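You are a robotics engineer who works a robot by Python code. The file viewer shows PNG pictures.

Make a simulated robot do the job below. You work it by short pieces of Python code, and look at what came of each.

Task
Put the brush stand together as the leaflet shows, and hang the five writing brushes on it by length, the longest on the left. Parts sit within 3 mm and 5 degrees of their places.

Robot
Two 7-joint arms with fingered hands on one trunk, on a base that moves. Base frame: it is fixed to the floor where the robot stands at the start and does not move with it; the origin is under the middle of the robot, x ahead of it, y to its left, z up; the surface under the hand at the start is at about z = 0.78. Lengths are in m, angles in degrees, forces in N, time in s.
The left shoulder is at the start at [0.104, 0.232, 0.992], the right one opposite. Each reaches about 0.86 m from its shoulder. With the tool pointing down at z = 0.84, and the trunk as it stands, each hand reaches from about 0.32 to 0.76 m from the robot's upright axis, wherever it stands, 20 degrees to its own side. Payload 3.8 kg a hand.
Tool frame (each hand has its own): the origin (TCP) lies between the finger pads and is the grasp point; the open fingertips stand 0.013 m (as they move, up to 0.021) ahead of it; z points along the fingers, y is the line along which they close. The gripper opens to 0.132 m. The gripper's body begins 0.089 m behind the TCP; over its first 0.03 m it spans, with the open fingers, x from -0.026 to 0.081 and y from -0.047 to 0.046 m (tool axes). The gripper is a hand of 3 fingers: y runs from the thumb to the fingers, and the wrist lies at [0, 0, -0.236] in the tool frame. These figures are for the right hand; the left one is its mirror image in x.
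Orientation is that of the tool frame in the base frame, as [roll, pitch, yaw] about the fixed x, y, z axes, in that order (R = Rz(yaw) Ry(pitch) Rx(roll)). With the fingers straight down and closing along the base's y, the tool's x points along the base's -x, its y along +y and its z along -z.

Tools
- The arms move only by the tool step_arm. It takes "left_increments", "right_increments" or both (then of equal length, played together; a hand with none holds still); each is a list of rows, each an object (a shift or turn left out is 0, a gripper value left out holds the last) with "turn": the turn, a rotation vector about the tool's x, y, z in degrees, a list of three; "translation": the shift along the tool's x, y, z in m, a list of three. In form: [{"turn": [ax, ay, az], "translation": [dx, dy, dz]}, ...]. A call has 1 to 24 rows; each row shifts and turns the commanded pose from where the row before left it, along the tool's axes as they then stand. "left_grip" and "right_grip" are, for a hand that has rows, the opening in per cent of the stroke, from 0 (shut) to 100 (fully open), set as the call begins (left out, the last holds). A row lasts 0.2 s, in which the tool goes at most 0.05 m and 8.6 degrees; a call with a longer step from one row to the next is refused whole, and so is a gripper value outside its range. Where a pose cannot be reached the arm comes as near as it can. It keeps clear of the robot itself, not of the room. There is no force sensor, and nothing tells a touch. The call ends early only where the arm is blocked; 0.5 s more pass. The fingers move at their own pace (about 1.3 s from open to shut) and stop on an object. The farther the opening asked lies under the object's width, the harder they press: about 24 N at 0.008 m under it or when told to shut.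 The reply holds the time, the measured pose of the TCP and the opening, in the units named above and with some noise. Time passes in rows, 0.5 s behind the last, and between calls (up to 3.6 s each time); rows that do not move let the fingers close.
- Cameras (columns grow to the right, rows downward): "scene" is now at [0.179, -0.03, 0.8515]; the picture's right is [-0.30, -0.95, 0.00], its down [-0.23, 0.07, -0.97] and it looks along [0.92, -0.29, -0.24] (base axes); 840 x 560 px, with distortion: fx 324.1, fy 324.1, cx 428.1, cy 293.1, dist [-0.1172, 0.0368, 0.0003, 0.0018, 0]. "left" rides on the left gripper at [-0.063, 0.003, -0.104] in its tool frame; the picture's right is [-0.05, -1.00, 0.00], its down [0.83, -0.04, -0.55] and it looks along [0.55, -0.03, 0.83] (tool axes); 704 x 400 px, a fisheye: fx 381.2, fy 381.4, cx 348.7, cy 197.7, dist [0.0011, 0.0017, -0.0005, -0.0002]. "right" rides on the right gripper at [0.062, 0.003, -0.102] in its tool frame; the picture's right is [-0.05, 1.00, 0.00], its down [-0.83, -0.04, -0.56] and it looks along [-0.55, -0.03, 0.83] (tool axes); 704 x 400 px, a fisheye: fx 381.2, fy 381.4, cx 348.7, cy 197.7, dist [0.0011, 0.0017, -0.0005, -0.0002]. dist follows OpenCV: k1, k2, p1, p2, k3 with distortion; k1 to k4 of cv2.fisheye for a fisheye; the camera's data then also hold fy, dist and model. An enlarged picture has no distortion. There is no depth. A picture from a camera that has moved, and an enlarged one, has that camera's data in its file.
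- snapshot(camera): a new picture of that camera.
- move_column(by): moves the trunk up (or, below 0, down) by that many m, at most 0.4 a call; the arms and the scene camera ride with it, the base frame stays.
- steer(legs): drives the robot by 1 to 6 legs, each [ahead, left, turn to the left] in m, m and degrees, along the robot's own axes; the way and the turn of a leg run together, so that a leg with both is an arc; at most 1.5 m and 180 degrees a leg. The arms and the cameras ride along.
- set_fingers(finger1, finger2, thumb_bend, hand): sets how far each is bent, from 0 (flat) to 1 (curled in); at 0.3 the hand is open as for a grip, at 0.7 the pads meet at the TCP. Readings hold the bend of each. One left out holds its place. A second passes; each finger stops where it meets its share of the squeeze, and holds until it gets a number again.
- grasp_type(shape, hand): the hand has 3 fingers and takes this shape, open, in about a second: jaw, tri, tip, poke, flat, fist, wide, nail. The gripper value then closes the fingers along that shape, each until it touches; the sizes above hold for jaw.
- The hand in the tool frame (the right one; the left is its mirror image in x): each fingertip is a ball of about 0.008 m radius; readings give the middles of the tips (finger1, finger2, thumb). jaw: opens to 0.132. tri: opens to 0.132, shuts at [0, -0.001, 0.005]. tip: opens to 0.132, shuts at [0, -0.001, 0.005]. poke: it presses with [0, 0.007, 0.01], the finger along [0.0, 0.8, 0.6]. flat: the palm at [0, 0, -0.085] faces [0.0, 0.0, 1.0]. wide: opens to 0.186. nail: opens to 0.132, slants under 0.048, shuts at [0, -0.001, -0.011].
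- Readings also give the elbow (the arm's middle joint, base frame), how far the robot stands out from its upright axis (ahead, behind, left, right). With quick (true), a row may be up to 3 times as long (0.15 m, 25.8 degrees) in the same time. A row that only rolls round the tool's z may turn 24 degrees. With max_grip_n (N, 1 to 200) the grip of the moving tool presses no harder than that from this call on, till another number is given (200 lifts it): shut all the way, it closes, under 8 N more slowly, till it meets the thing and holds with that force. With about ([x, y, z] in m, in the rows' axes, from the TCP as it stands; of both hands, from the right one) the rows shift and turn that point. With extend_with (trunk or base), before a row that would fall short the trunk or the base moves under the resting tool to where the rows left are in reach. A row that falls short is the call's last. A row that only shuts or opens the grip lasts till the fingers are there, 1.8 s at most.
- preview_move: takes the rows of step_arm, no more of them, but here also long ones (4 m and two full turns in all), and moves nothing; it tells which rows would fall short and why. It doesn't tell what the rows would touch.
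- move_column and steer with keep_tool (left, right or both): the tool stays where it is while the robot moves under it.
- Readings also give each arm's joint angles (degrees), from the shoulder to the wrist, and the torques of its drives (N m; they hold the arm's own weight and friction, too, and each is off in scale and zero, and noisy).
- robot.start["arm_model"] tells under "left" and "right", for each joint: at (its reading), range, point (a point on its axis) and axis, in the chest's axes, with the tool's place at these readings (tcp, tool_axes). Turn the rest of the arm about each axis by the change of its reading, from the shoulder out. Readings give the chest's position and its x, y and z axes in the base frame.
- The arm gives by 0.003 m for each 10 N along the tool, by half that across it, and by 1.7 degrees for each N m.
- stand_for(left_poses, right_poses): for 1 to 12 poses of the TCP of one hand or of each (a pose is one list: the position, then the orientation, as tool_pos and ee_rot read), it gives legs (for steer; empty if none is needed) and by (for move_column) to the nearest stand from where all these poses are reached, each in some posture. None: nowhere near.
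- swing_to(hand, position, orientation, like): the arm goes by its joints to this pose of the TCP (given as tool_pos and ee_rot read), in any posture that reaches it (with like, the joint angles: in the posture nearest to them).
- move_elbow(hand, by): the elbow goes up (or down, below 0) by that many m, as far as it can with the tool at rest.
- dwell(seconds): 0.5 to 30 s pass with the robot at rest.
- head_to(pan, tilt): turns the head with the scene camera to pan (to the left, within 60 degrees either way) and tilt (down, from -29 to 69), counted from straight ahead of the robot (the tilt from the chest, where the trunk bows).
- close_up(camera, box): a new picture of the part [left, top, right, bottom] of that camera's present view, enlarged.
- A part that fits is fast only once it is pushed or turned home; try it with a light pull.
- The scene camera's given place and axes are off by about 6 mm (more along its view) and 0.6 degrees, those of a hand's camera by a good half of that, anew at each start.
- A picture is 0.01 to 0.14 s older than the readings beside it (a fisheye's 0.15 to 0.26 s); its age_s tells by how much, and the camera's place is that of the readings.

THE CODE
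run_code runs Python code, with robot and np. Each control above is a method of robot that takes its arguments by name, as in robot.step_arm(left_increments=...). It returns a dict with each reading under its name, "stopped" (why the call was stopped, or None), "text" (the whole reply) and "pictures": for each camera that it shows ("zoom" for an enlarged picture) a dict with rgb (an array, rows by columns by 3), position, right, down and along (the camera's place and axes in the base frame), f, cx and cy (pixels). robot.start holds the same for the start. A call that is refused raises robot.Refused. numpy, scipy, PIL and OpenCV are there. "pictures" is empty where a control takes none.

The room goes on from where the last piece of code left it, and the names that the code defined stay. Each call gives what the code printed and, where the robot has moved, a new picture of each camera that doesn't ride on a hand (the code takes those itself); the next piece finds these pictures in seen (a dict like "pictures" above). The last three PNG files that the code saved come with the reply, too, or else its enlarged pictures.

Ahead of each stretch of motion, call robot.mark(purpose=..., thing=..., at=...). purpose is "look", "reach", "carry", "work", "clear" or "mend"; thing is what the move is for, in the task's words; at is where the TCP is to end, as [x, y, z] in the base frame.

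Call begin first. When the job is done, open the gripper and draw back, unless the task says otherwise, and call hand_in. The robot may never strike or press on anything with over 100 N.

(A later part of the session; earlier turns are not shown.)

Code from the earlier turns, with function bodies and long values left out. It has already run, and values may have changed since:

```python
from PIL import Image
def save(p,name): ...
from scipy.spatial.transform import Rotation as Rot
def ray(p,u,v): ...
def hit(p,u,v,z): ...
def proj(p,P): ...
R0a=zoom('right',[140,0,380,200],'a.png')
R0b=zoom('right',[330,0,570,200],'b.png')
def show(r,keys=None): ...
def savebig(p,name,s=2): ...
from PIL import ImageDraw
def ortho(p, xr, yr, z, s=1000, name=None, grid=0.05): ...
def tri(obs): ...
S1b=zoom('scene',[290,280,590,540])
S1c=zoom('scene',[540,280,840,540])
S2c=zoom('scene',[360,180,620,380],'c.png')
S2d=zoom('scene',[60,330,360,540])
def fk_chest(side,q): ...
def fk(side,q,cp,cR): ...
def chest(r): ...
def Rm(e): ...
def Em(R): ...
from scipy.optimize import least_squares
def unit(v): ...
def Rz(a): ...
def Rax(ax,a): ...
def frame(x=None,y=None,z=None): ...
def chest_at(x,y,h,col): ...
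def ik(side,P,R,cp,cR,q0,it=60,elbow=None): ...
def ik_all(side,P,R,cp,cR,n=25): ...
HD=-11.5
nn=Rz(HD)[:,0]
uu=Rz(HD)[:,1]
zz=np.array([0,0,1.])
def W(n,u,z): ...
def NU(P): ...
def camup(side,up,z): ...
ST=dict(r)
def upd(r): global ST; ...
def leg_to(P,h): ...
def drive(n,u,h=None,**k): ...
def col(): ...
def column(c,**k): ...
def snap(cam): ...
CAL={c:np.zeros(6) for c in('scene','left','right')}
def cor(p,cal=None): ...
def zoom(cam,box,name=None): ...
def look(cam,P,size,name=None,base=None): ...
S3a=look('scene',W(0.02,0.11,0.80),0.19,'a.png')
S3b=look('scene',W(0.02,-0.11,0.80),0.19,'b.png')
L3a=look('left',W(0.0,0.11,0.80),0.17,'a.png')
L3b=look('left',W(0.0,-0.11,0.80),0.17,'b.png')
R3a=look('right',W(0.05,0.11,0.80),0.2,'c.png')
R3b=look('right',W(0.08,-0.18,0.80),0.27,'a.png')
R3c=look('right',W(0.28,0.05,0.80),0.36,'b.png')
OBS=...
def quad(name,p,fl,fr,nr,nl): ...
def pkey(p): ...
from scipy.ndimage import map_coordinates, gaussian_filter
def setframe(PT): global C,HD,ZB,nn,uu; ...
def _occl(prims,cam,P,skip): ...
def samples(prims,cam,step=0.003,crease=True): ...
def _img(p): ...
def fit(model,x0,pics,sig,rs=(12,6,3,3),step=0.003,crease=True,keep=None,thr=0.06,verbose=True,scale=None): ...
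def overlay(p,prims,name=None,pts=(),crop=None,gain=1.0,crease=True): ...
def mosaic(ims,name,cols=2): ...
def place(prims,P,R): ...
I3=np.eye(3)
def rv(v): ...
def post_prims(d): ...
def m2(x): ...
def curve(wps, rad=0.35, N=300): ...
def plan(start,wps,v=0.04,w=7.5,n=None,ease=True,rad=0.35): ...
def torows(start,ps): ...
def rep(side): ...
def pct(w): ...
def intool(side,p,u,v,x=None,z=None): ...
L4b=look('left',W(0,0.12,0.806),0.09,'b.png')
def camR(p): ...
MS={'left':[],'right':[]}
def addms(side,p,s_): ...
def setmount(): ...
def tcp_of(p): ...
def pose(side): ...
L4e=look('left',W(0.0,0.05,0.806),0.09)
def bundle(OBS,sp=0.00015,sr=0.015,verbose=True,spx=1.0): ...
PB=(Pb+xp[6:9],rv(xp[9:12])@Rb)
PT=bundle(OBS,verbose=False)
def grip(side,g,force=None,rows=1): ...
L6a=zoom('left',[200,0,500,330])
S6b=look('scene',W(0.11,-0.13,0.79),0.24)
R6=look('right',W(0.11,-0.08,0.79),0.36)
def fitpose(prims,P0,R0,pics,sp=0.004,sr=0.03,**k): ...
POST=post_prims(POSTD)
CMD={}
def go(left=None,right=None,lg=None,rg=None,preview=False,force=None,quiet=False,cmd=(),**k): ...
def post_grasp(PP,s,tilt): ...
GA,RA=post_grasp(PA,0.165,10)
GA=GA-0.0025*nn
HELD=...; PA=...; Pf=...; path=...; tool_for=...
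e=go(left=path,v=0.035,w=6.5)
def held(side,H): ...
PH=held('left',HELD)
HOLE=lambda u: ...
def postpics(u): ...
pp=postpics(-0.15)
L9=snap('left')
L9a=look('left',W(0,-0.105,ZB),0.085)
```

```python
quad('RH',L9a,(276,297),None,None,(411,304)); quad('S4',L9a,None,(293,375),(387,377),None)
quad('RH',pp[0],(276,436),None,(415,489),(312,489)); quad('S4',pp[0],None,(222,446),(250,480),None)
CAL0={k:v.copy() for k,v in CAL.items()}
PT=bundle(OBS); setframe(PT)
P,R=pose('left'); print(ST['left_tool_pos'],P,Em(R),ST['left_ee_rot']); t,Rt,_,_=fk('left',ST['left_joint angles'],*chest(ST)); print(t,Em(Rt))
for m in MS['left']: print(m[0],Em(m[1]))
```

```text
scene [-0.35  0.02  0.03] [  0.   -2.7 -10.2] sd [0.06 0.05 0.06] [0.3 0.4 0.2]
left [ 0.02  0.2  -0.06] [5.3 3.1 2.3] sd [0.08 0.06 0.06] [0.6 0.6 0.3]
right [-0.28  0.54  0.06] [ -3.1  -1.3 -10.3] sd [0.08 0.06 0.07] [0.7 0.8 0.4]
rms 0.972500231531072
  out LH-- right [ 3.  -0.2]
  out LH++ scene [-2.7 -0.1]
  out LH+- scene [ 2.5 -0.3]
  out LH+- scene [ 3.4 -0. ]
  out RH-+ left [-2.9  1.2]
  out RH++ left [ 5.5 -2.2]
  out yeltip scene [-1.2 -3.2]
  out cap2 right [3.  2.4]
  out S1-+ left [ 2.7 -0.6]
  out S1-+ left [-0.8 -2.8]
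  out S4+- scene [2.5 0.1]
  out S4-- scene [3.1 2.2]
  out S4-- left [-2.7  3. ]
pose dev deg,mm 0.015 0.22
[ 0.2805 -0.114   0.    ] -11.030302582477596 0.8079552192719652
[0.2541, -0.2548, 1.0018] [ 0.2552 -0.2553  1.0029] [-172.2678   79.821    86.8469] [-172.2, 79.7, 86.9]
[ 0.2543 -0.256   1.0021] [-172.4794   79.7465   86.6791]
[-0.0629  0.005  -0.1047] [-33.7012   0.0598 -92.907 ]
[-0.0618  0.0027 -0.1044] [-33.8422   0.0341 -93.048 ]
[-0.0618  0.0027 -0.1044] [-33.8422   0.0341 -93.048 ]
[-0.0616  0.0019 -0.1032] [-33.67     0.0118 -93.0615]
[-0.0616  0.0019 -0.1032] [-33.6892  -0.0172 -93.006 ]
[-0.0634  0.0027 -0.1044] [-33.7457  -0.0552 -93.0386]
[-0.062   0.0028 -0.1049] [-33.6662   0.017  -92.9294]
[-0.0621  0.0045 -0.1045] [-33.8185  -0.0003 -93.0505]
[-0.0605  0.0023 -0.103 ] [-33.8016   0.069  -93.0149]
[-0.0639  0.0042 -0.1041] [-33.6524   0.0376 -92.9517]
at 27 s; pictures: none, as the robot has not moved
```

```python
def shift(q,d,piv):
    R=rv(d[3:6]); o=dict(q); o['position']=piv+R@(q['position']-piv)+d[:3]
    for k in('right','down','along'): o[k]=R@q[k]
    return o
def _corr(q,p,prims,r_,step,crease,keep,thr):
    S=samples(prims,q['position'],step,crease)
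    if keep: S=[s for s in S if keep(p,s[0],s[2])]
    if not S: return None
    P=np.array([s[2] for s in S]); T=np.array([s[3] for s in S]); uv=proj(q,P); t=proj(q,P+T*1e-4)-uv; t/=np.linalg.norm(t,axis=1)[:,None]+1e-12
    n=np.stack([-t[:,1],t[:,0]],1); g,m=_img(p); H,Wd=m.shape
    ok=(uv[:,0]>r_+3)&(uv[:,0]<Wd-r_-4)&(uv[:,1]>r_+3)&(uv[:,1]<H-r_-4)&((P-q['position'])@q['along']>0.02)
    idx=np.where(ok)[0]
    if not p.get('nomask'): idx=idx[~m[uv[idx,1].astype(int),uv[idx,0].astype(int)]]
    if len(idx)==0: return None
    o=np.arange(-r_-1,r_+1.01,0.5); al=np.arange(-3,3.1,1.5)
    G=uv[idx,None,None,:]+o[None,:,None,None]*n[idx,None,None,:]+al[None,None,:,None]*t[idx,None,None,:]
    prof=np.stack([map_coordinates(g[...,c],[G[...,1],G[...,0]],order=1,mode='nearest').mean(2) for c in range(3)],-1)
    gr=np.linalg.norm(prof[:,4:]-prof[:,:-4],axis=-1)/2; oo=o[2:-2]
    b=(gr*np.exp(-0.5*(oo/(r_*1.2))**2)).argmax(1); good=(b>0)&(b<len(oo)-1); bb=np.clip(b,1,len(oo)-2); ar=np.arange(len(b))
    y0,y1,y2=gr[ar,bb-1],gr[ar,bb],gr[ar,bb+1]; off=oo[bb]+0.5*np.clip(0.5*(y0-y2)/np.minimum(y0-2*y1+y2,-1e-6),-1,1)
    good&=y1>thr; idx=idx[good]
    if len(idx)==0: return None
    return (np.array([S[i][0] for i in idx]),np.array([S[i][1] for i in idx]),uv[idx]+off[good,None]*n[idx],n[idx],np.array([S[i][4] for i in idx])*np.minimum(1,y1[good]/0.2))
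def fit2(model,x0,pics,sig,piv,cs=(0.002,0.004),rs=(16,8,4,3),step=0.003,crease=True,keep=None,thr=0.06,d0=None,verbose=True,points=()):
    # as fit, with an offset for each camera pose; points: (pic,u,v,fn(x)->3D)
    keys=sorted({pkey(p) for p in pics}|{pkey(a[0]) for a in points}); K=len(keys); nx=len(x0)
    z0=np.r_[x0,np.zeros(6*K)]; z=z0.copy(); sg=np.r_[sig,([cs[0]]*3+[cs[1]]*3)*K]; free=sg>0
    for i,k in enumerate(keys):
        if d0 and k[0] in d0: z[nx+6*i:nx+6*i+3]=d0[k[0]]
    base={id(p):cor(p) for p in list(pics)+[a[0] for a in points]}; ki={id(p):keys.index(pkey(p)) for p in list(pics)+[a[0] for a in points]}
    cam=lambda p,y: shift(base[id(p)],y[nx+6*ki[id(p)]:nx+6*ki[id(p)]+6],piv)
    for r_ in rs:
        prims=model(z[:nx]); D=[(p,_corr(cam(p,z),p,prims,r_,step,crease,keep,thr)) for p in pics] if r_ else []; D=[d for d in D if d[1] is not None]
        def res(v):
            y=z.copy(); y[free]=v; o=[]
            if D: pr=model(y[:nx]); cc=np.array([a[1] for a in pr]); RR=np.array([a[2] for a in pr]); hh=np.array([a[3] for a in pr],float)
            for p,(j,loc,e,n,w) in D:
                P=cc[j]+np.einsum('nij,nj->ni',RR[j],loc*hh[j]); d=((proj(cam(p,y),P)-e)*n).sum(1); fs=max(0.8,r_/4)
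                o.append(w*np.sign(d)*fs*np.sqrt(np.log1p((d/fs)**2)))
            for p,u,v_,fn in points: o.append(proj(cam(p,y),fn(y[:nx]))[0]-[u,v_])
            return np.concatenate(o+[(v-z0[free])/sg[free]])
        s=least_squares(res,z[free],x_scale=sg[free],max_nfev=20); z[free]=s.x
    for p in list(pics)+[a[0] for a in points]: p['_q']=cam(p,z)
    if verbose: print('fit n',[len(d[1][0]) for d in D],'rms',np.sqrt((s.fun**2).mean()).round(2),{k[0]+str(i):(Rz(-HD)@z[nx+6*i:nx+6*i+3]*1e3).round(1).tolist() for i,k in enumerate(keys)})
    return z[:nx]
def overlay(p,prims,name=None,pts=(),crop=None,gain=1.0,crease=True,step=0.0015):
    q=p.get('_q') or cor(p); im=Image.fromarray(np.clip(np.asarray(p['rgb'])*gain,0,255).astype(np.uint8)); d=ImageDraw.Draw(im)
    S=samples(prims,q['position'],step,crease) if prims else []
    if S:
        for u,v in proj(q,[s[2] for s in S]): d.rectangle([u-.5,v-.5,u+.5,v+.5],fill=(0,255,0))
    for P in pts:
        u,v=proj(q,P)[0]; d.line([u-5,v,u+5,v],fill=(0,255,255)); d.line([u,v-5,u,v+5],fill=(0,255,255))
    if crop: im=im.crop(crop)
    if name: im.save(name)
    return im
def base_prims(d):
    n0,n1,hl,th,hw,sl,sw,pitch=d
    return [('box',((n0+n1)/2,0,-th/2),I3,((n1-n0)/2,hl,th/2))]+[('rect',(0,s*0.15,0),I3,(hw/2,hw/2,0)) for s in(1,-1)]+[('rect',(0,k*pitch,0),I3,(sw/2,sl/2,0)) for k in(1.5,.5,-.5,-1.5)]
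xb=fit2(lambda x:place(base_prims(x),W(0,0,ZB),Rz(HD)),[-0.078,0.047,0.18,0.028,0.0168,0.0595,0.0106,0.068],[R0a,R0b,R3a,R3b,S1b,S1c,S2c,S2d,S3a,S3b,L3a,L3b,R6,L4b,L4e],[.003]*4+[.001]*4,W(0,0,ZB),cs=(0.001,0.002),rs=(14,8,4,3))
print(xb); BASE=base_prims(xb); BP=lambda: place(BASE,W(0,0,ZB),Rz(HD))
mosaic([overlay(p,BP(),gain=1.3) for p in (S3a,R6)],'a.png')
```

```text
fit n [215, 173, 152, 131, 229, 210, 190, 156, 169, 167, 222, 202, 282, 66, 87] rms 0.54 {'left0': [0.4, 0.0, -0.5], 'left1': [0.7, -0.3, 1.1], 'right2': [0.9, 0.4, -0.0], 'right3': [1.2, 0.9, -1.3], 'right4': [-0.1, 0.4, -1.7], 'scene5': [0.4, -0.2, -0.1], 'scene6': [0.0, 0.3, -0.3], 'scene7': [-0.3, -0.2, -0.6]}
[-0.0744  0.0487  0.1834  0.0201  0.0165  0.059   0.0112  0.068 ]
at 27 s; pictures: a.png
```

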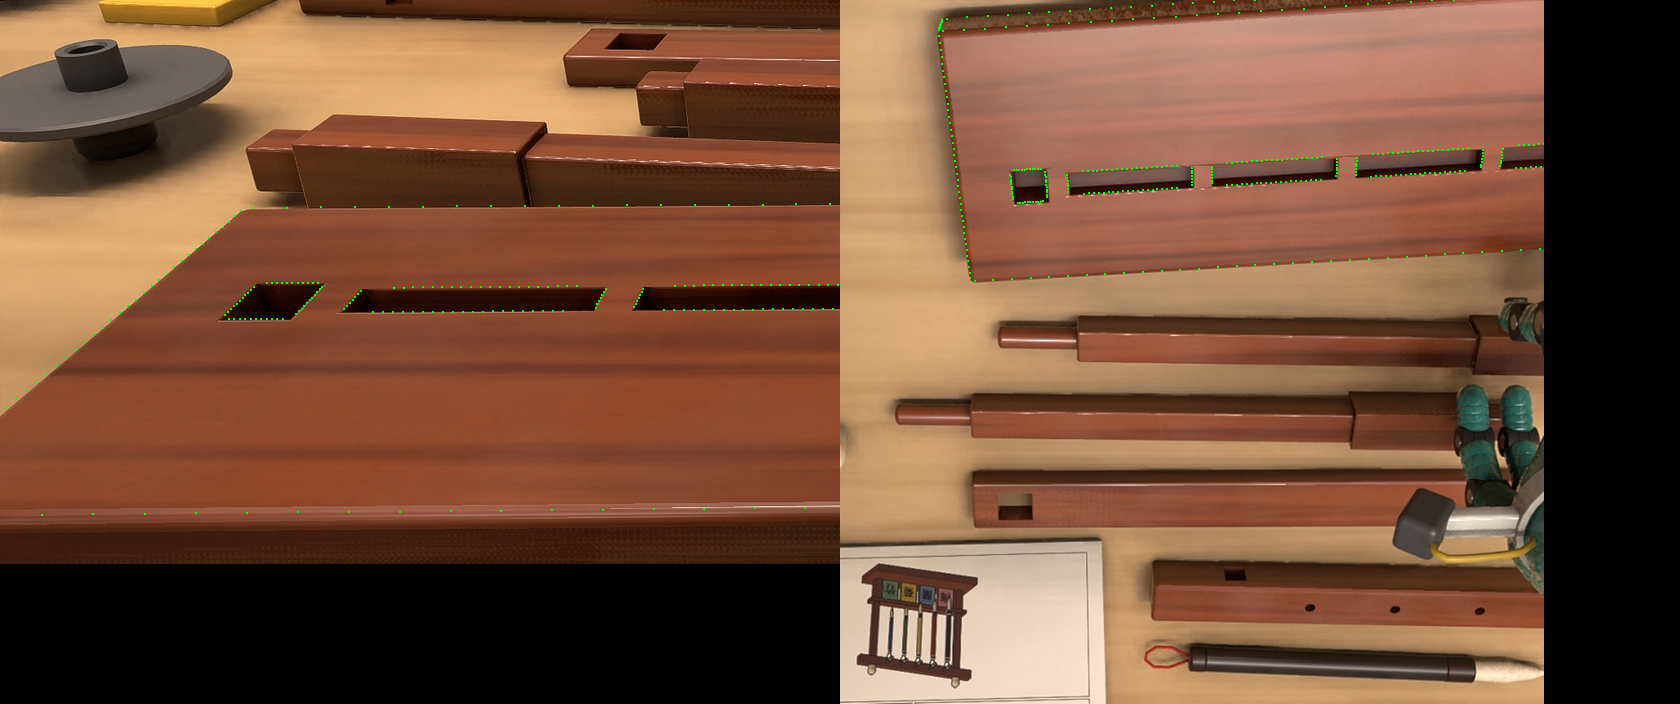

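```python
xb[3]=0.028; BASE=base_prims(xb)
def relfit(prims,P0,R0,static,pics,piv,sp=0.005,sr=0.03,**k):
    n=len(prims)
    kp=k.pop('keep',None)
    keep=lambda p,j,P: (not(j==n and P[2]<ZB-0.001)) and (kp is None or kp(p,j,P))
    x=fit2(lambda x:place(prims,P0+x[:3],rv(x[3:6])@R0)+static,np.zeros(6),pics,list(np.broadcast_to(sp,3))+list(np.broadcast_to(sr,3)),piv,keep=keep,**k)
    return P0+x[:3],rv(x[3:6])@R0
def perr(PP,Pt,Rt,at=(0,0,0)):
    at=np.array(at,float); d=Rz(-HD)@((PP[0]+PP[1]@at)-(Pt+Rt@at)); a=np.degrees(Rz(-HD)@Rot.from_matrix(PP[1]@Rt.T).as_rotvec()); print('part off (n,u,z) mm',(d*1e3).round(2),'deg',a.round(2)); return d,a
RUP=frame(x=uu,z=zz)
PH=relfit(POST,PH[0]+0.003*uu-0.002*zz,PH[1],BP(),pp+[L9a],W(0,-0.15,ZB),rs=(24,12,6,3,3))
perr(PH,W(0,-0.15,ZB),RUP,(0,0,-0.019))
mosaic([overlay(pp[i],place(POST,*PH)+BP(),gain=1.3) for i in(0,2)],'a.png'); mosaic([overlay(pp[i],place(POST,*PH)+BP(),gain=1.3) for i in(1,4)],'b.png')
```

```text
fit n [167, 147, 165, 189, 365, 95] rms 0.49 {'left0': [-1.2, 0.3, -1.6], 'right1': [1.8, 0.3, -3.4], 'scene2': [-0.9, 0.5, 0.2]}
part off (n,u,z) mm [-3.95  3.   29.29] deg [ 0.13  1.11 -1.54]
at 27 s; pictures: a.png, b.png
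```

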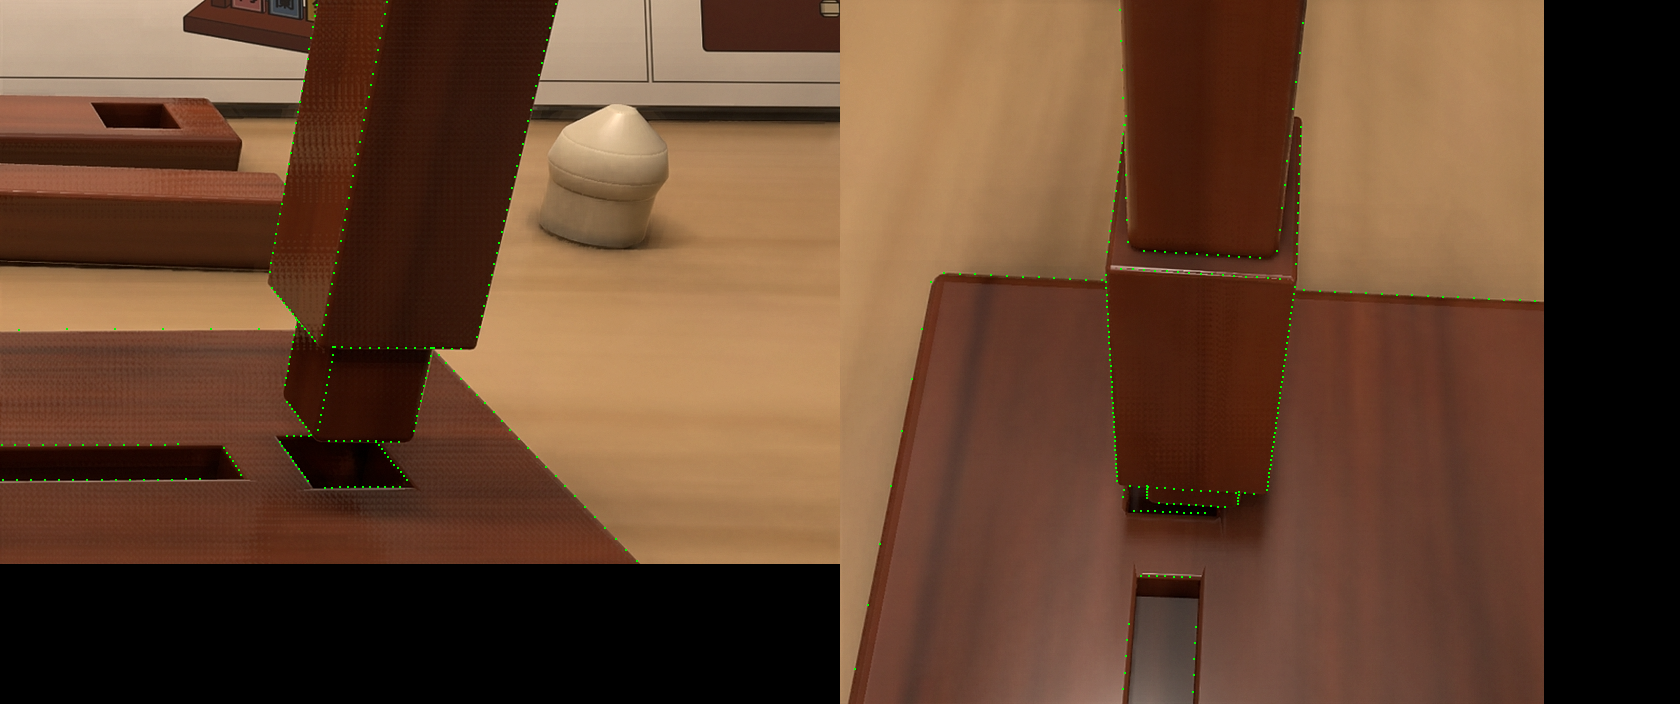

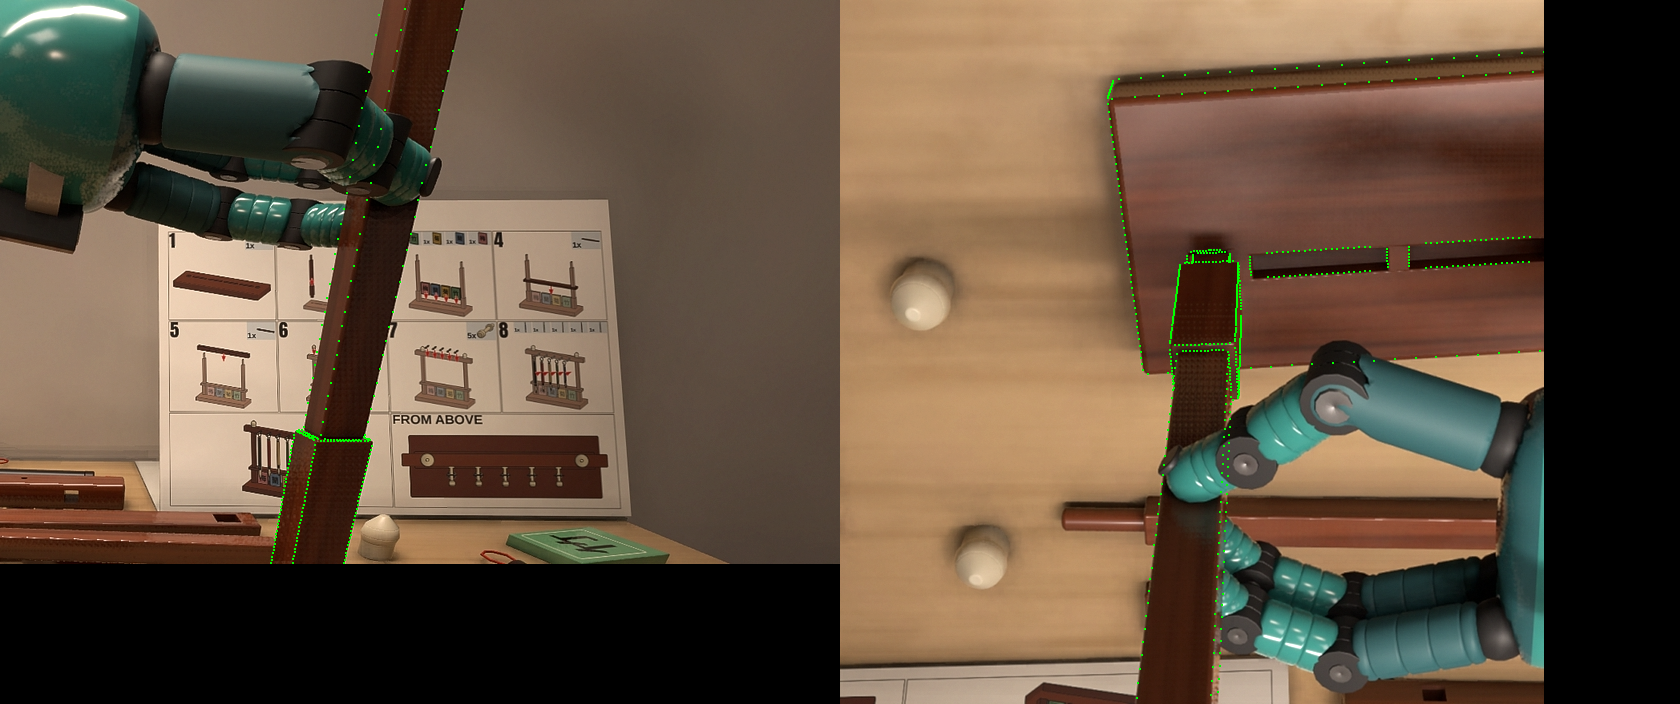

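```python
def carry_to(side,PP,Pt,Rt):
    P,R=pose(side); D=Rt@PP[1].T; return Pt+D@(P-PP[0]),D@R
def rehold(side,PP):
    P,R=pose(side); return R.T@(PP[0]-P),R.T@PP[1]
HELD=rehold('left',PH)
go(left=[carry_to('left',PH,W(0,-0.15,ZB+0.019+0.003),RUP)],v=0.006,w=2)
pp=postpics(-0.15)
PH=relfit(POST,*held('left',HELD),BP(),pp,W(0,-0.15,ZB),rs=(14,7,3,3))
perr(PH,W(0,-0.15,ZB),RUP,(0,0,-0.019))
mosaic([overlay(pp[i],place(POST,*PH)+BP(),gain=1.3,step=0.003) for i in(0,2)],'a.png')
```

```text
left tcp nuz [ 0.0013 -0.1466  0.9954] z [ 0.034 -0.984 -0.174] x [-0.007  0.174 -0.985] w 0.0159 q [80.7, 49.4, -54.1, 115.9, -82.6, 22.3, -113.3] elb [-0.089  0.371  0.989]
   err mm [-1.1 -0.6 -0.3] deg [ 0.11 -0.2   0.19] tq [14.26, 4.56, 7.04, 2.11, 0.16, -1.1, 0.02] t 28.9
fit n [160, 149, 165, 187, 371] rms 0.52 {'left0': [1.3, 1.5, -1.2], 'right1': [2.1, 0.5, -3.5], 'scene2': [-0.3, 0.7, 0.7]}
part off (n,u,z) mm [ 1.99  1.03 22.53] deg [ 0.1  -0.07 -0.06]
at 29 s; pictures: scene, a.png
```

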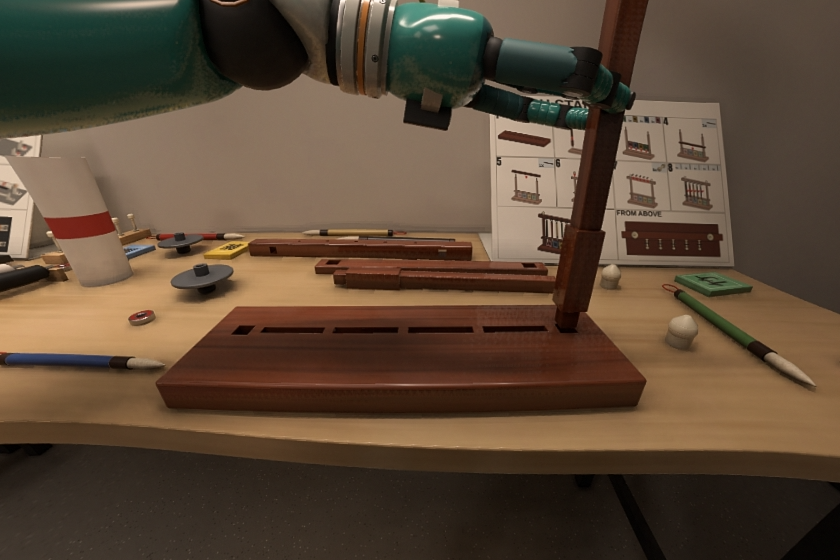

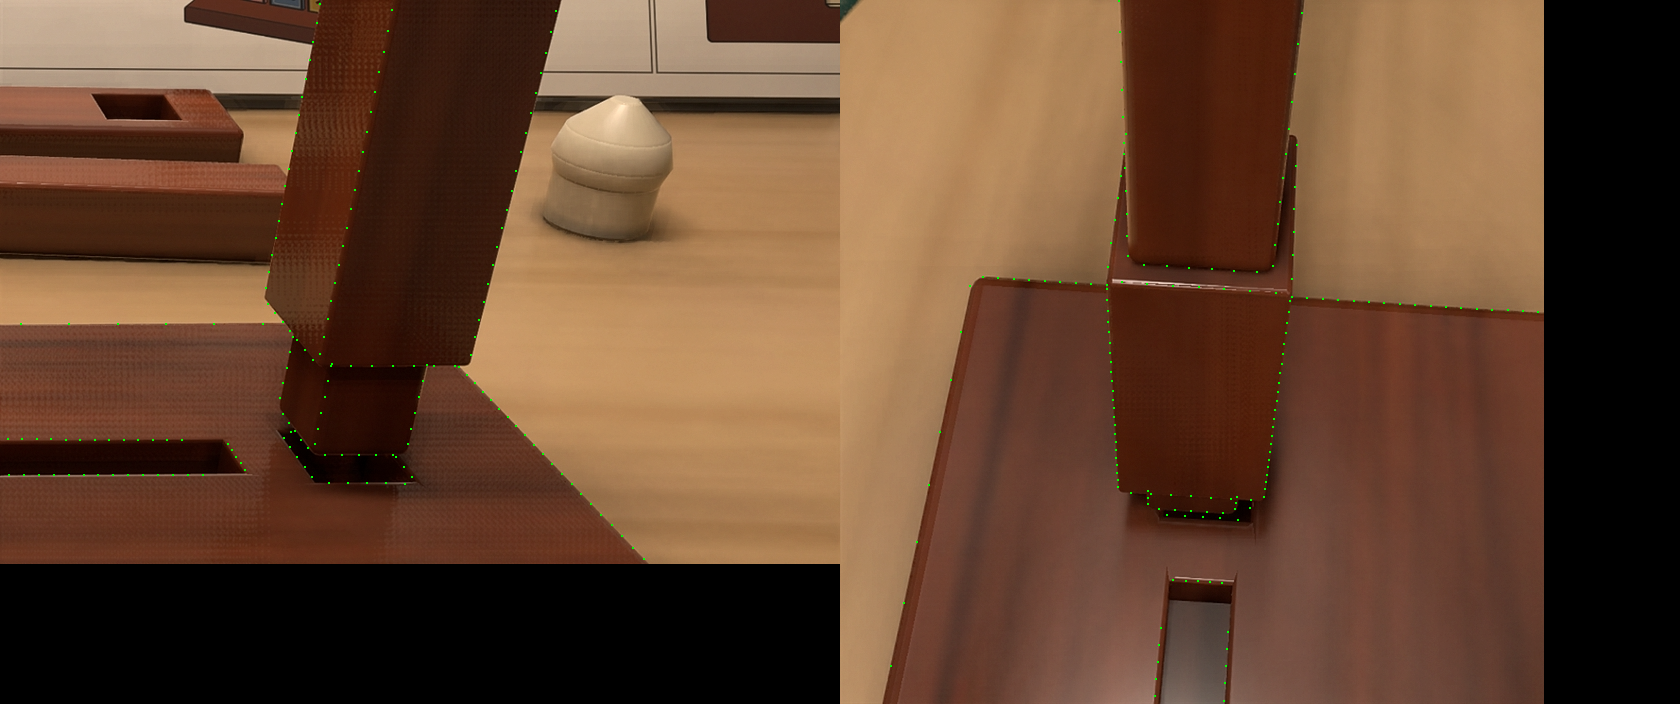

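```python
LOG=[]
def logtrue(side,p):
    q=p['_q']; c=CAL[side]; Rq=np.stack([q['right'],q['down'],q['along']],1)@rv(c[:3]).T
    n=dict(p); n['position']=q['position']-Rq@c[3:]; n['right'],n['down'],n['along']=Rq.T
    Pt,Rt=tcp_of(n); Pc,Rc=pose(side); Pr,Rr=np.array(ST[side+'_tool_pos']),Rm(ST[side+'_ee_rot'])
    f=lambda P,R:np.r_[(Rz(-HD)@(P-Pt)*1e3).round(1),np.degrees(Rz(-HD)@Rot.from_matrix(R@Rt.T).as_rotvec()).round(2)]
    print('cam-derived',f(Pc,Rc),'reading',f(Pr,Rr),'cmd',f(*CMD[side]))
logtrue('left',pp[2])
HELD=rehold('left',PH)
P,R=pose('left')
go(left=[(P-0.002*nn-0.001*uu-0.002*zz,R)],v=0.004,w=2)
pp=postpics(-0.15)
PH=relfit(POST,*held('left',HELD),BP(),pp,W(0,-0.15,ZB),rs=(14,7,3,3))
perr(PH,W(0,-0.15,ZB),RUP,(0,0,-0.019)); logtrue('left',pp[2])
mosaic([overlay(pp[i],place(POST,*PH)+BP(),gain=1.3,step=0.003) for i in(0,2)],'a.png')
```

```text
cam-derived [-1.7  -1.    1.2  -0.15 -0.11  0.13] reading [-1.3  -0.5   0.1  -0.1  -0.07 -0.02] cmd [-0.6  -0.4   1.5  -0.27  0.09 -0.06]
left tcp nuz [ 0.0004 -0.148   0.9934] z [ 0.033 -0.984 -0.174] x [-0.007  0.174 -0.985] w 0.0159 q [80.7, 49.3, -54.4, 116.1, -83.3, 21.9, -112.8] elb [-0.089  0.371  0.989]
   err mm [ 1.  -0.3 -0.1] deg [-0.03  0.03 -0.03] tq [13.56, 3.92, 6.98, 2.16, 0.12, -1.19, 0.02] t 29.6
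fit n [157, 149, 163, 189, 368] rms 0.53 {'left0': [1.2, 2.0, -0.3], 'right1': [2.1, 0.4, -3.7], 'scene2': [0.2, 0.9, 0.7]}
part off (n,u,z) mm [ 0.87  0.02 20.84] deg [-0.07  0.03  0.03]
cam-derived [-1.8  -2.2   0.3   0.07 -0.19  0.1 ] reading [-1.9  -2.5  -0.6   0.15 -0.16 -0.02] cmd [-2.9  -1.9   0.3   0.09 -0.22  0.13]
at 30 s; pictures: scene, a.png
```

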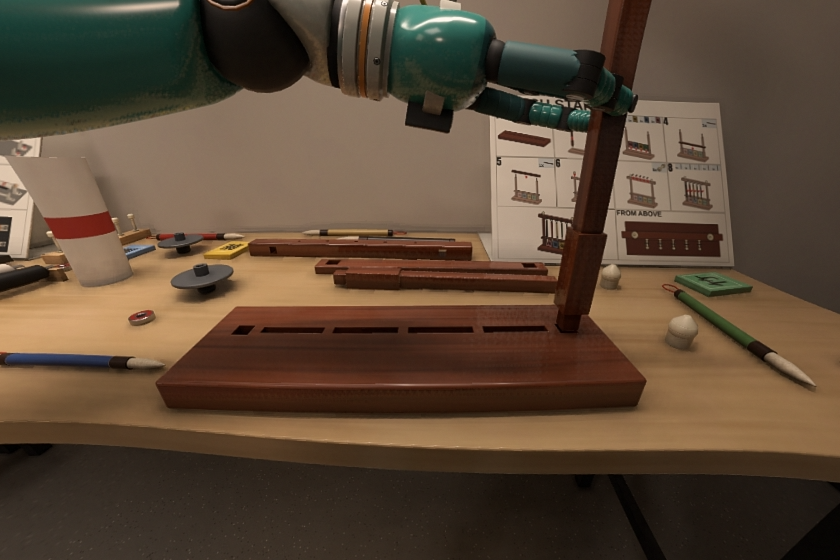

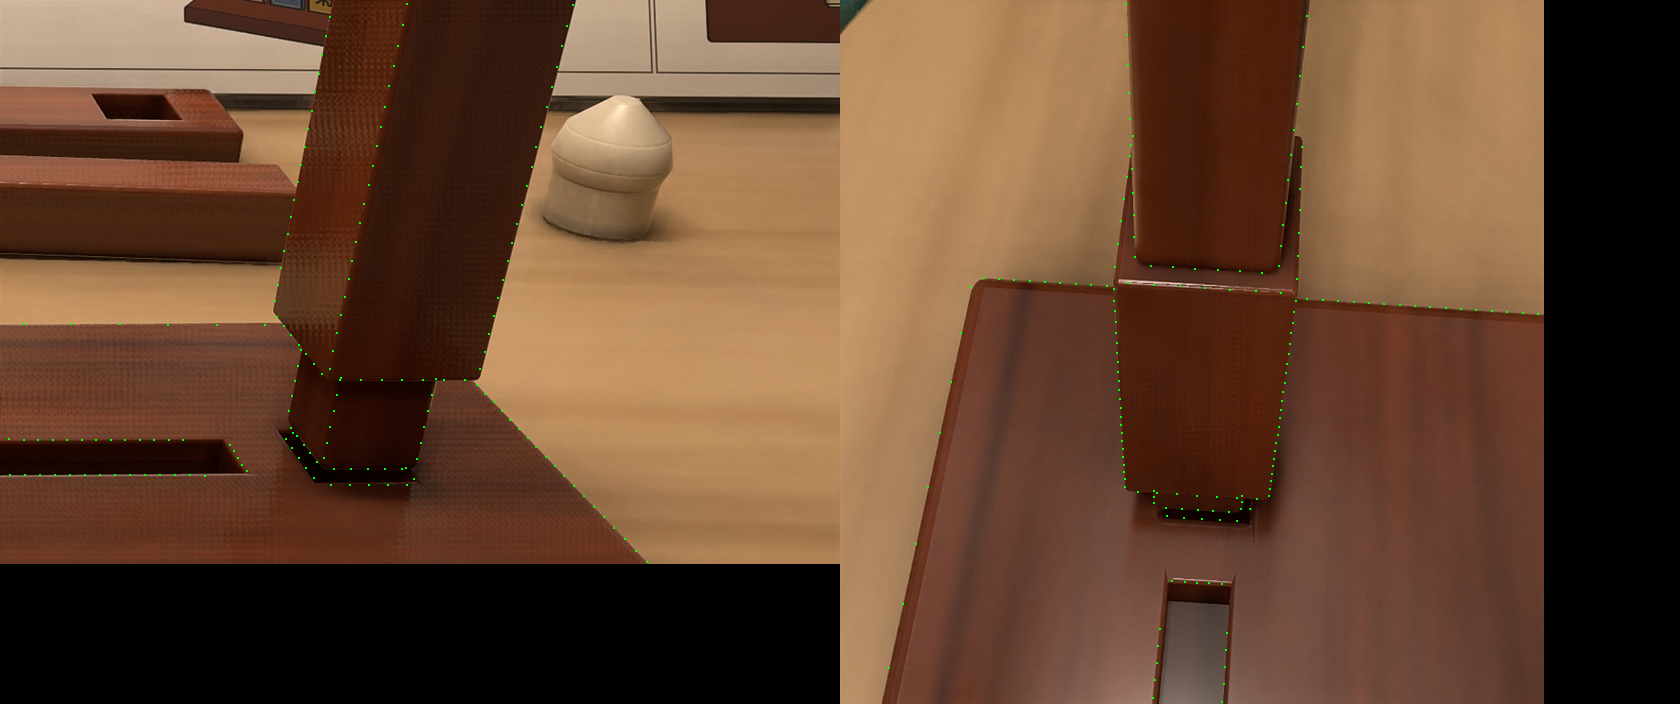

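```python
HELD=rehold('left',PH); P,R=pose('left')
go(left=[(P-0.0008*nn-0.0008*zz,R),(P-0.0008*nn-0.0225*zz,R)],v=0.004,w=2)
pp=postpics(-0.15)
PH=relfit(POST,*held('left',HELD),BP(),pp,W(0,-0.15,ZB),rs=(14,7,3,3),keep=lambda p,j,P:j!=0)
perr(PH,W(0,-0.15,ZB),RUP)
mosaic([overlay(pp[i],None,gain=1.3,step=0.003) for i in(0,2)],'a.png')
```

```text
left tcp nuz [-0.001  -0.1468  0.9733] z [ 0.035 -0.985 -0.171] x [-0.005  0.171 -0.985] w 0.0162 q [77.9, 48.2, -54.8, 115.3, -82.9, 21.4, -116.7] elb [-0.095  0.37   0.976]
   err mm [-0.5  1.2  2.4] deg [-0.15 -0.15  0.09] tq [10.98, 4.02, 4.42, 1.27, 0.09, 0.11, -0.03] t 31.2
fit n [167, 142, 154, 181, 357] rms 0.52 {'left0': [0.8, 0.7, -0.1], 'right1': [2.1, 0.2, -3.2], 'scene2': [0.8, 0.3, 0.2]}
part off (n,u,z) mm [-0.6   0.47  0.47] deg [ 0.29 -0.1  -0.08]
at 31 s; pictures: scene, a.png
```

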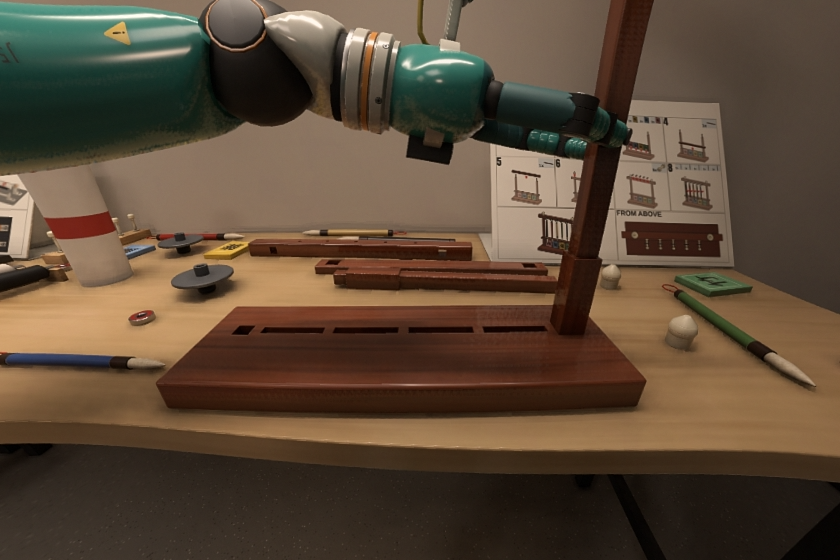

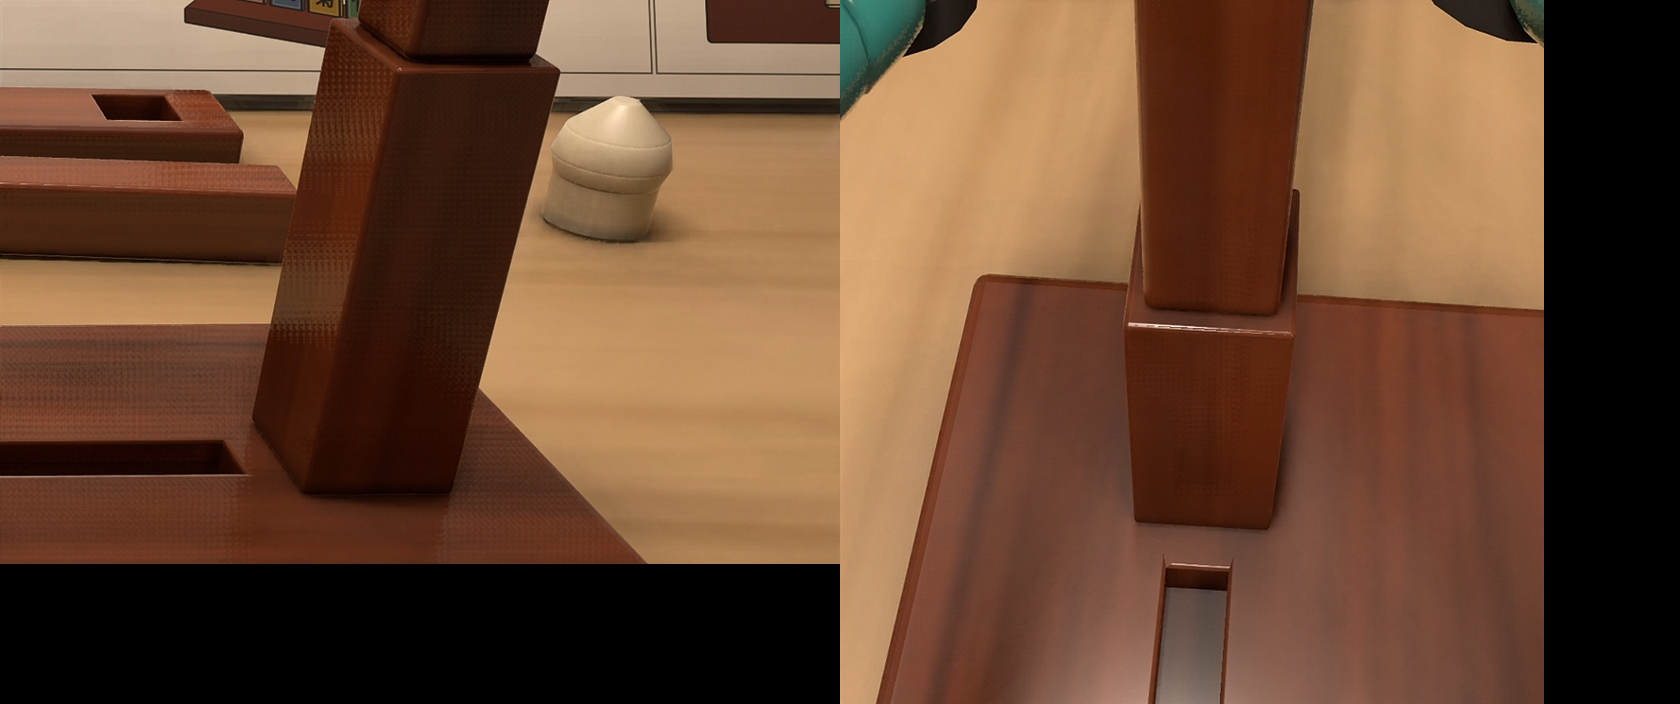

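```python
robot.mark(purpose='work',thing='post',at=list(pose('left')[0]))
P,R=CMD['left']
go(left=[(P-0.0035*zz,R)],v=0.002,cmd=True)
pp=postpics(-0.15)
PH=relfit(POST,*PH,BP(),pp,W(0,-0.15,ZB),rs=(7,3,3),keep=lambda p,j,P:j!=0); perr(PH,W(0,-0.15,ZB),RUP)
im1=overlay(pp[0],None,gain=1.3,crop=(180,330,560,540))
P,R=CMD['left']
go(left=[(P+0.0075*zz,R)],v=0.004,cmd=True)
pp=postpics(-0.15)
PH=relfit(POST,*PH,BP(),pp,W(0,-0.15,ZB),rs=(10,5,3,3),keep=lambda p,j,P:j!=0); perr(PH,W(0,-0.15,ZB),RUP)
mosaic([im1,overlay(pp[0],None,gain=1.3,crop=(180,330,560,540))],'a.png')
```

```text
left tcp nuz [-0.0023 -0.1472  0.9734] z [ 0.037 -0.986 -0.165] x [-0.003  0.165 -0.986] w 0.0162 q [77.4, 48.1, -54.5, 115.2, -82.6, 21.2, -117.5] elb [-0.097  0.369  0.972]
   err mm [-1.9  0.7  6.1] deg [-0.48 -0.25  0.14] tq [8.65, 4.34, 1.74, 0.52, -0.13, 1.51, -0.07] t 32.3
fit n [169, 144, 126, 119, 356] rms 0.55 {'left0': [2.0, 0.2, -0.2], 'right1': [2.4, 0.3, -3.9], 'scene2': [0.6, 0.3, 0.2]}
part off (n,u,z) mm [-1.35  0.7   0.5 ] deg [ 0.28  0.4  -0.54]
left tcp nuz [-0.0012 -0.1473  0.974 ] z [ 0.034 -0.984 -0.177] x [-0.007  0.176 -0.984] w 0.0162 q [78.0, 48.4, -54.7, 115.5, -83.1, 21.6, -116.0] elb [-0.094  0.37   0.975]
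   err mm [-0.7  0.7 -0.8] deg [ 0.15 -0.01  0.05] tq [13.99, 4.44, 6.87, 2.42, 0.2, -0.99, 0.05] t 33.1
fit n [167, 143, 138, 171, 361] rms 0.53 {'left0': [1.0, 1.1, -0.6], 'right1': [2.3, 0.3, -3.9], 'scene2': [0.9, 0.3, 0.1]}
part off (n,u,z) mm [-0.76  0.58  0.4 ] deg [ 0.1  -0.06 -0.21]
at 33 s; pictures: scene, a.png
```

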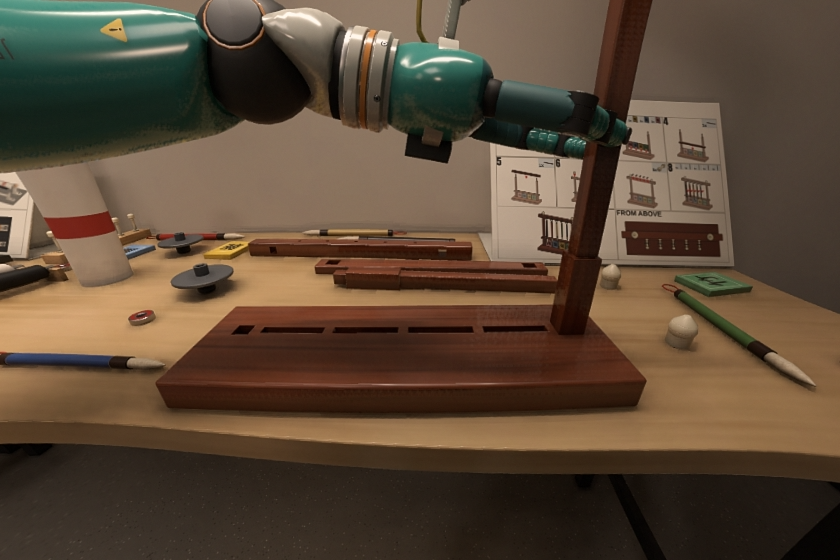

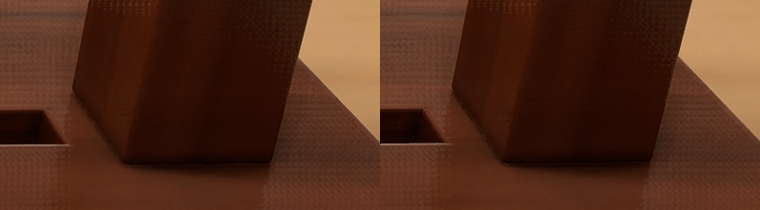

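```python
P,R=CMD['left']
go(left=[(P+0.002*zz,R)],v=0.004,cmd=True)
pp=postpics(-0.15)
PH=relfit(POST,*PH,BP(),pp,W(0,-0.15,ZB),rs=(10,5,3,3),keep=lambda p,j,P:j!=0); perr(PH,W(0,-0.15,ZB),RUP)
mosaic([im1,overlay(pp[0],None,gain=1.3,crop=(180,330,560,540))],'a.png')
```

```text
left tcp nuz [-0.0012 -0.1468  0.9765] z [ 0.035 -0.984 -0.175] x [-0.007  0.175 -0.985] w 0.0162 q [78.3, 48.5, -54.6, 115.6, -83.2, 21.7, -115.5] elb [-0.094  0.369  0.977]
   err mm [-0.8  1.2 -0.3] deg [ 0.07 -0.02  0.09] tq [14.03, 4.48, 7.03, 2.37, 0.18, -1.05, 0.02] t 33.7
fit n [157, 138, 142, 173, 355] rms 0.54 {'left0': [1.1, 1.2, -1.4], 'right1': [2.3, 0.4, -3.6], 'scene2': [1.3, 0.1, -0.1]}
part off (n,u,z) mm [-0.77  0.67  1.74] deg [ 0.11  0.04 -0.17]
at 34 s; pictures: scene, a.png
```

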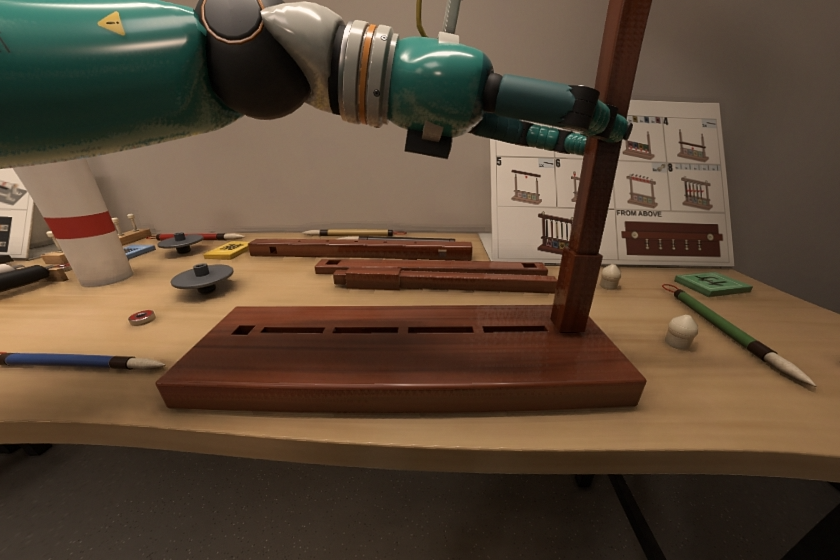

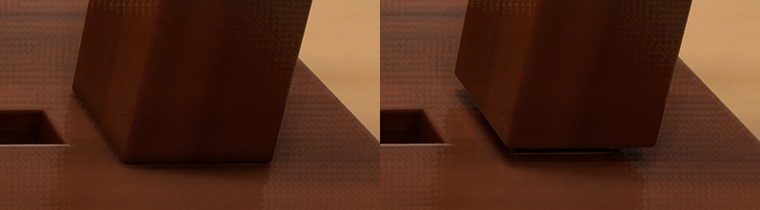

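```python
P,R=CMD['left']
go(left=[(P-0.0035*zz+0.0005*nn,R)],v=0.004,cmd=True,quiet=True)
robot.mark(purpose='clear',thing='post',at=list(P+0.06*uu))
grip('left',pct(0.042))
PB=fitpose(POST,PB[0]+0.002*zz,PB[1],[R6,S6b,L6a,R3c],rs=(10,5,3)); print(NU(PB[0]))
GB,RB=post_grasp(PB,0.13,10)
P,R=pose('left')
robot.mark(purpose='reach',thing='second post',at=list(GB))
path=[(P-R[:,2]*0.06,R),(W(0.09,-0.04,0.93),Rax(nn,45)@R),(GB+zz*0.06,RB),(GB+zz*0.028,RB)]
go(left=path,preview=True)
e=go(left=path,v=0.035,w=6.5)
L10=zoom('left',[200,0,500,400]); R10=look('right',W(0.15,-0.08,0.79),0.36); S10=look('scene',W(0.15,0.0,0.79),0.25)
PB2=fitpose(POST,*PB,[L10,R10,S10],rs=(10,5,3)); print(NU(PB2[0]),NU(PB2[0]+PB2[1][:,2]*0.13),NU(PB[0]+PB[1][:,2]*0.13))
overlay(L10,place(POST,*PB2),'a.png')
```

```text
left width 0.0417 [[-0.0121, 0.028, 0.0053], [0.0115, 0.0282, 0.0051], [-0.0001, -0.0299, 0.0045]] [0.58, 0.58, 0.57]
fit n [244, 136, 36, 208] rms 0.46
[0.1602 0.0857 0.7929]
16 rows every row is in reach
left fingertips at the last pose, as now bent (base frame): [[0.445, -0.206, 0.819], [0.451, -0.183, 0.823], [0.392, -0.179, 0.822]]
left tcp nuz [ 0.1504 -0.0451  0.8267] z [ 0.013  0.18  -0.984] x [0.075 0.981 0.18 ] w 0.0418 q [115.1, 16.8, -84.7, 48.7, -89.9, 90.3, -127.4] elb [-0.038  0.142  1.098]
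   err mm [ 0.  -0.2  0.1] deg [-0.17  0.06 -0.04] tq [18.5, 5.27, 4.31, -0.42, -0.16, 0.02, 0.03] t 39.8
fit n [115, 270, 192] rms 0.52
[0.1604 0.0856 0.7933] [ 0.1506 -0.044   0.7918] [ 0.1504 -0.0439  0.7916]
at 40 s; pictures: scene, a.png
```

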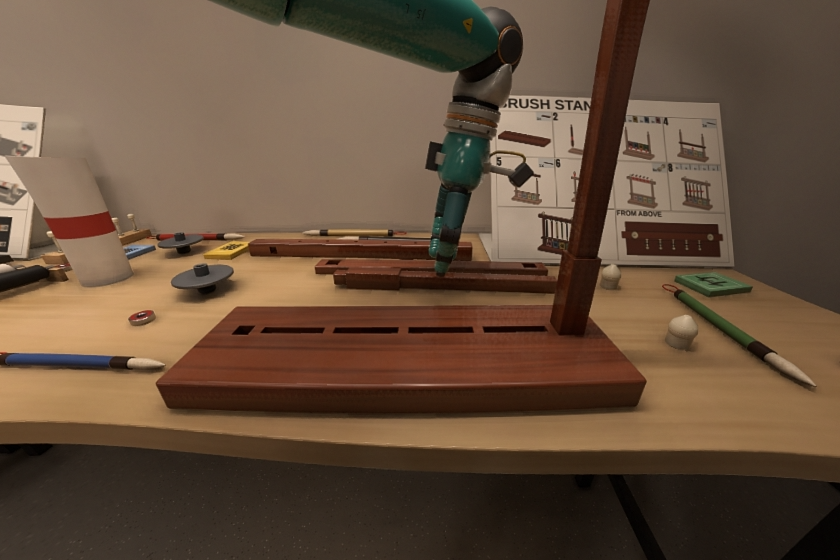

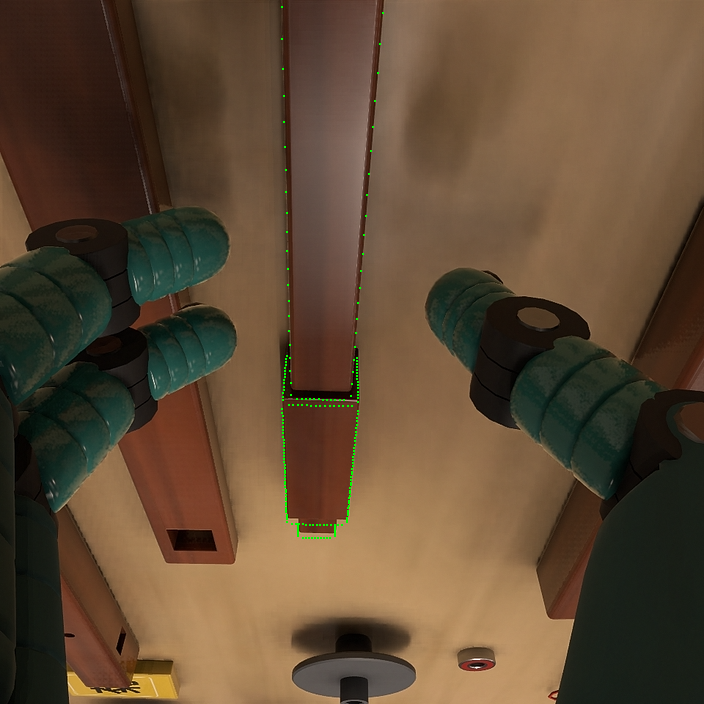

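```python
e=go(left=[(GB,RB)],lg=pct(0.030),v=0.012)
if e<0.0035:
    grip('left',0)
    L11=zoom('left',[200,0,500,400]); R11=look('right',W(0.15,-0.08,0.79),0.36); S11=look('scene',W(0.15,0.0,0.79),0.25)
    PB2=fitpose(POST,*PB2,[L11,R11,S11],rs=(10,5,3)); HELD=rehold('left',PB2); print(HELD)
    if 0.013<ST['left_gripper_width']<0.02:
        P,R=pose('left')
        Pf,Rf=tool_for(W(0,0.15,ZB+0.019+0.008),RUP,HELD)
        path=[(P+zz*0.05,R),(W(0.13,0.04,0.94),Rax(nn,-40)@R),(Pf+zz*0.025+0.035*nn,Rf),(Pf,Rf)]
        go(left=path,preview=True)
```

```text
left tcp nuz [ 0.1519 -0.0451  0.7981] z [ 0.013  0.181 -0.983] x [0.077 0.98  0.181] w 0.0293 q [112.8, 15.4, -85.7, 46.8, -91.0, 88.0, -128.1] elb [-0.039  0.139  1.079]
   err mm [ 1.6 -0.2 -0.4] deg [-0.13  0.05 -0.18] tq [18.34, 4.9, 4.2, -0.41, -0.1, 0.04, 0.04] t 41.1
left width 0.0162 [[-0.0117, 0.015, 0.0054], [0.0112, 0.0144, 0.0057], [0.0001, -0.0145, 0.0035]] [0.66, 0.66, 0.65]
fit n [125, 262, 183] rms 0.56
(array([ 0.128 , -0.0023,  0.0279]), array([[ 0.1707, -0.005 , -0.9853],
       [ 0.0147, -0.9999,  0.0077],
       [-0.9852, -0.0158, -0.1706]]))
16 rows every row is in reach
left fingertips at the last pose, as now bent (base frame): [[0.324, 0.028, 0.978], [0.325, 0.032, 0.955], [0.296, 0.037, 0.967]]
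at 43 s; pictures: scene, 218_zoom.png, 220_zoom.png, 222_zoom.png
```

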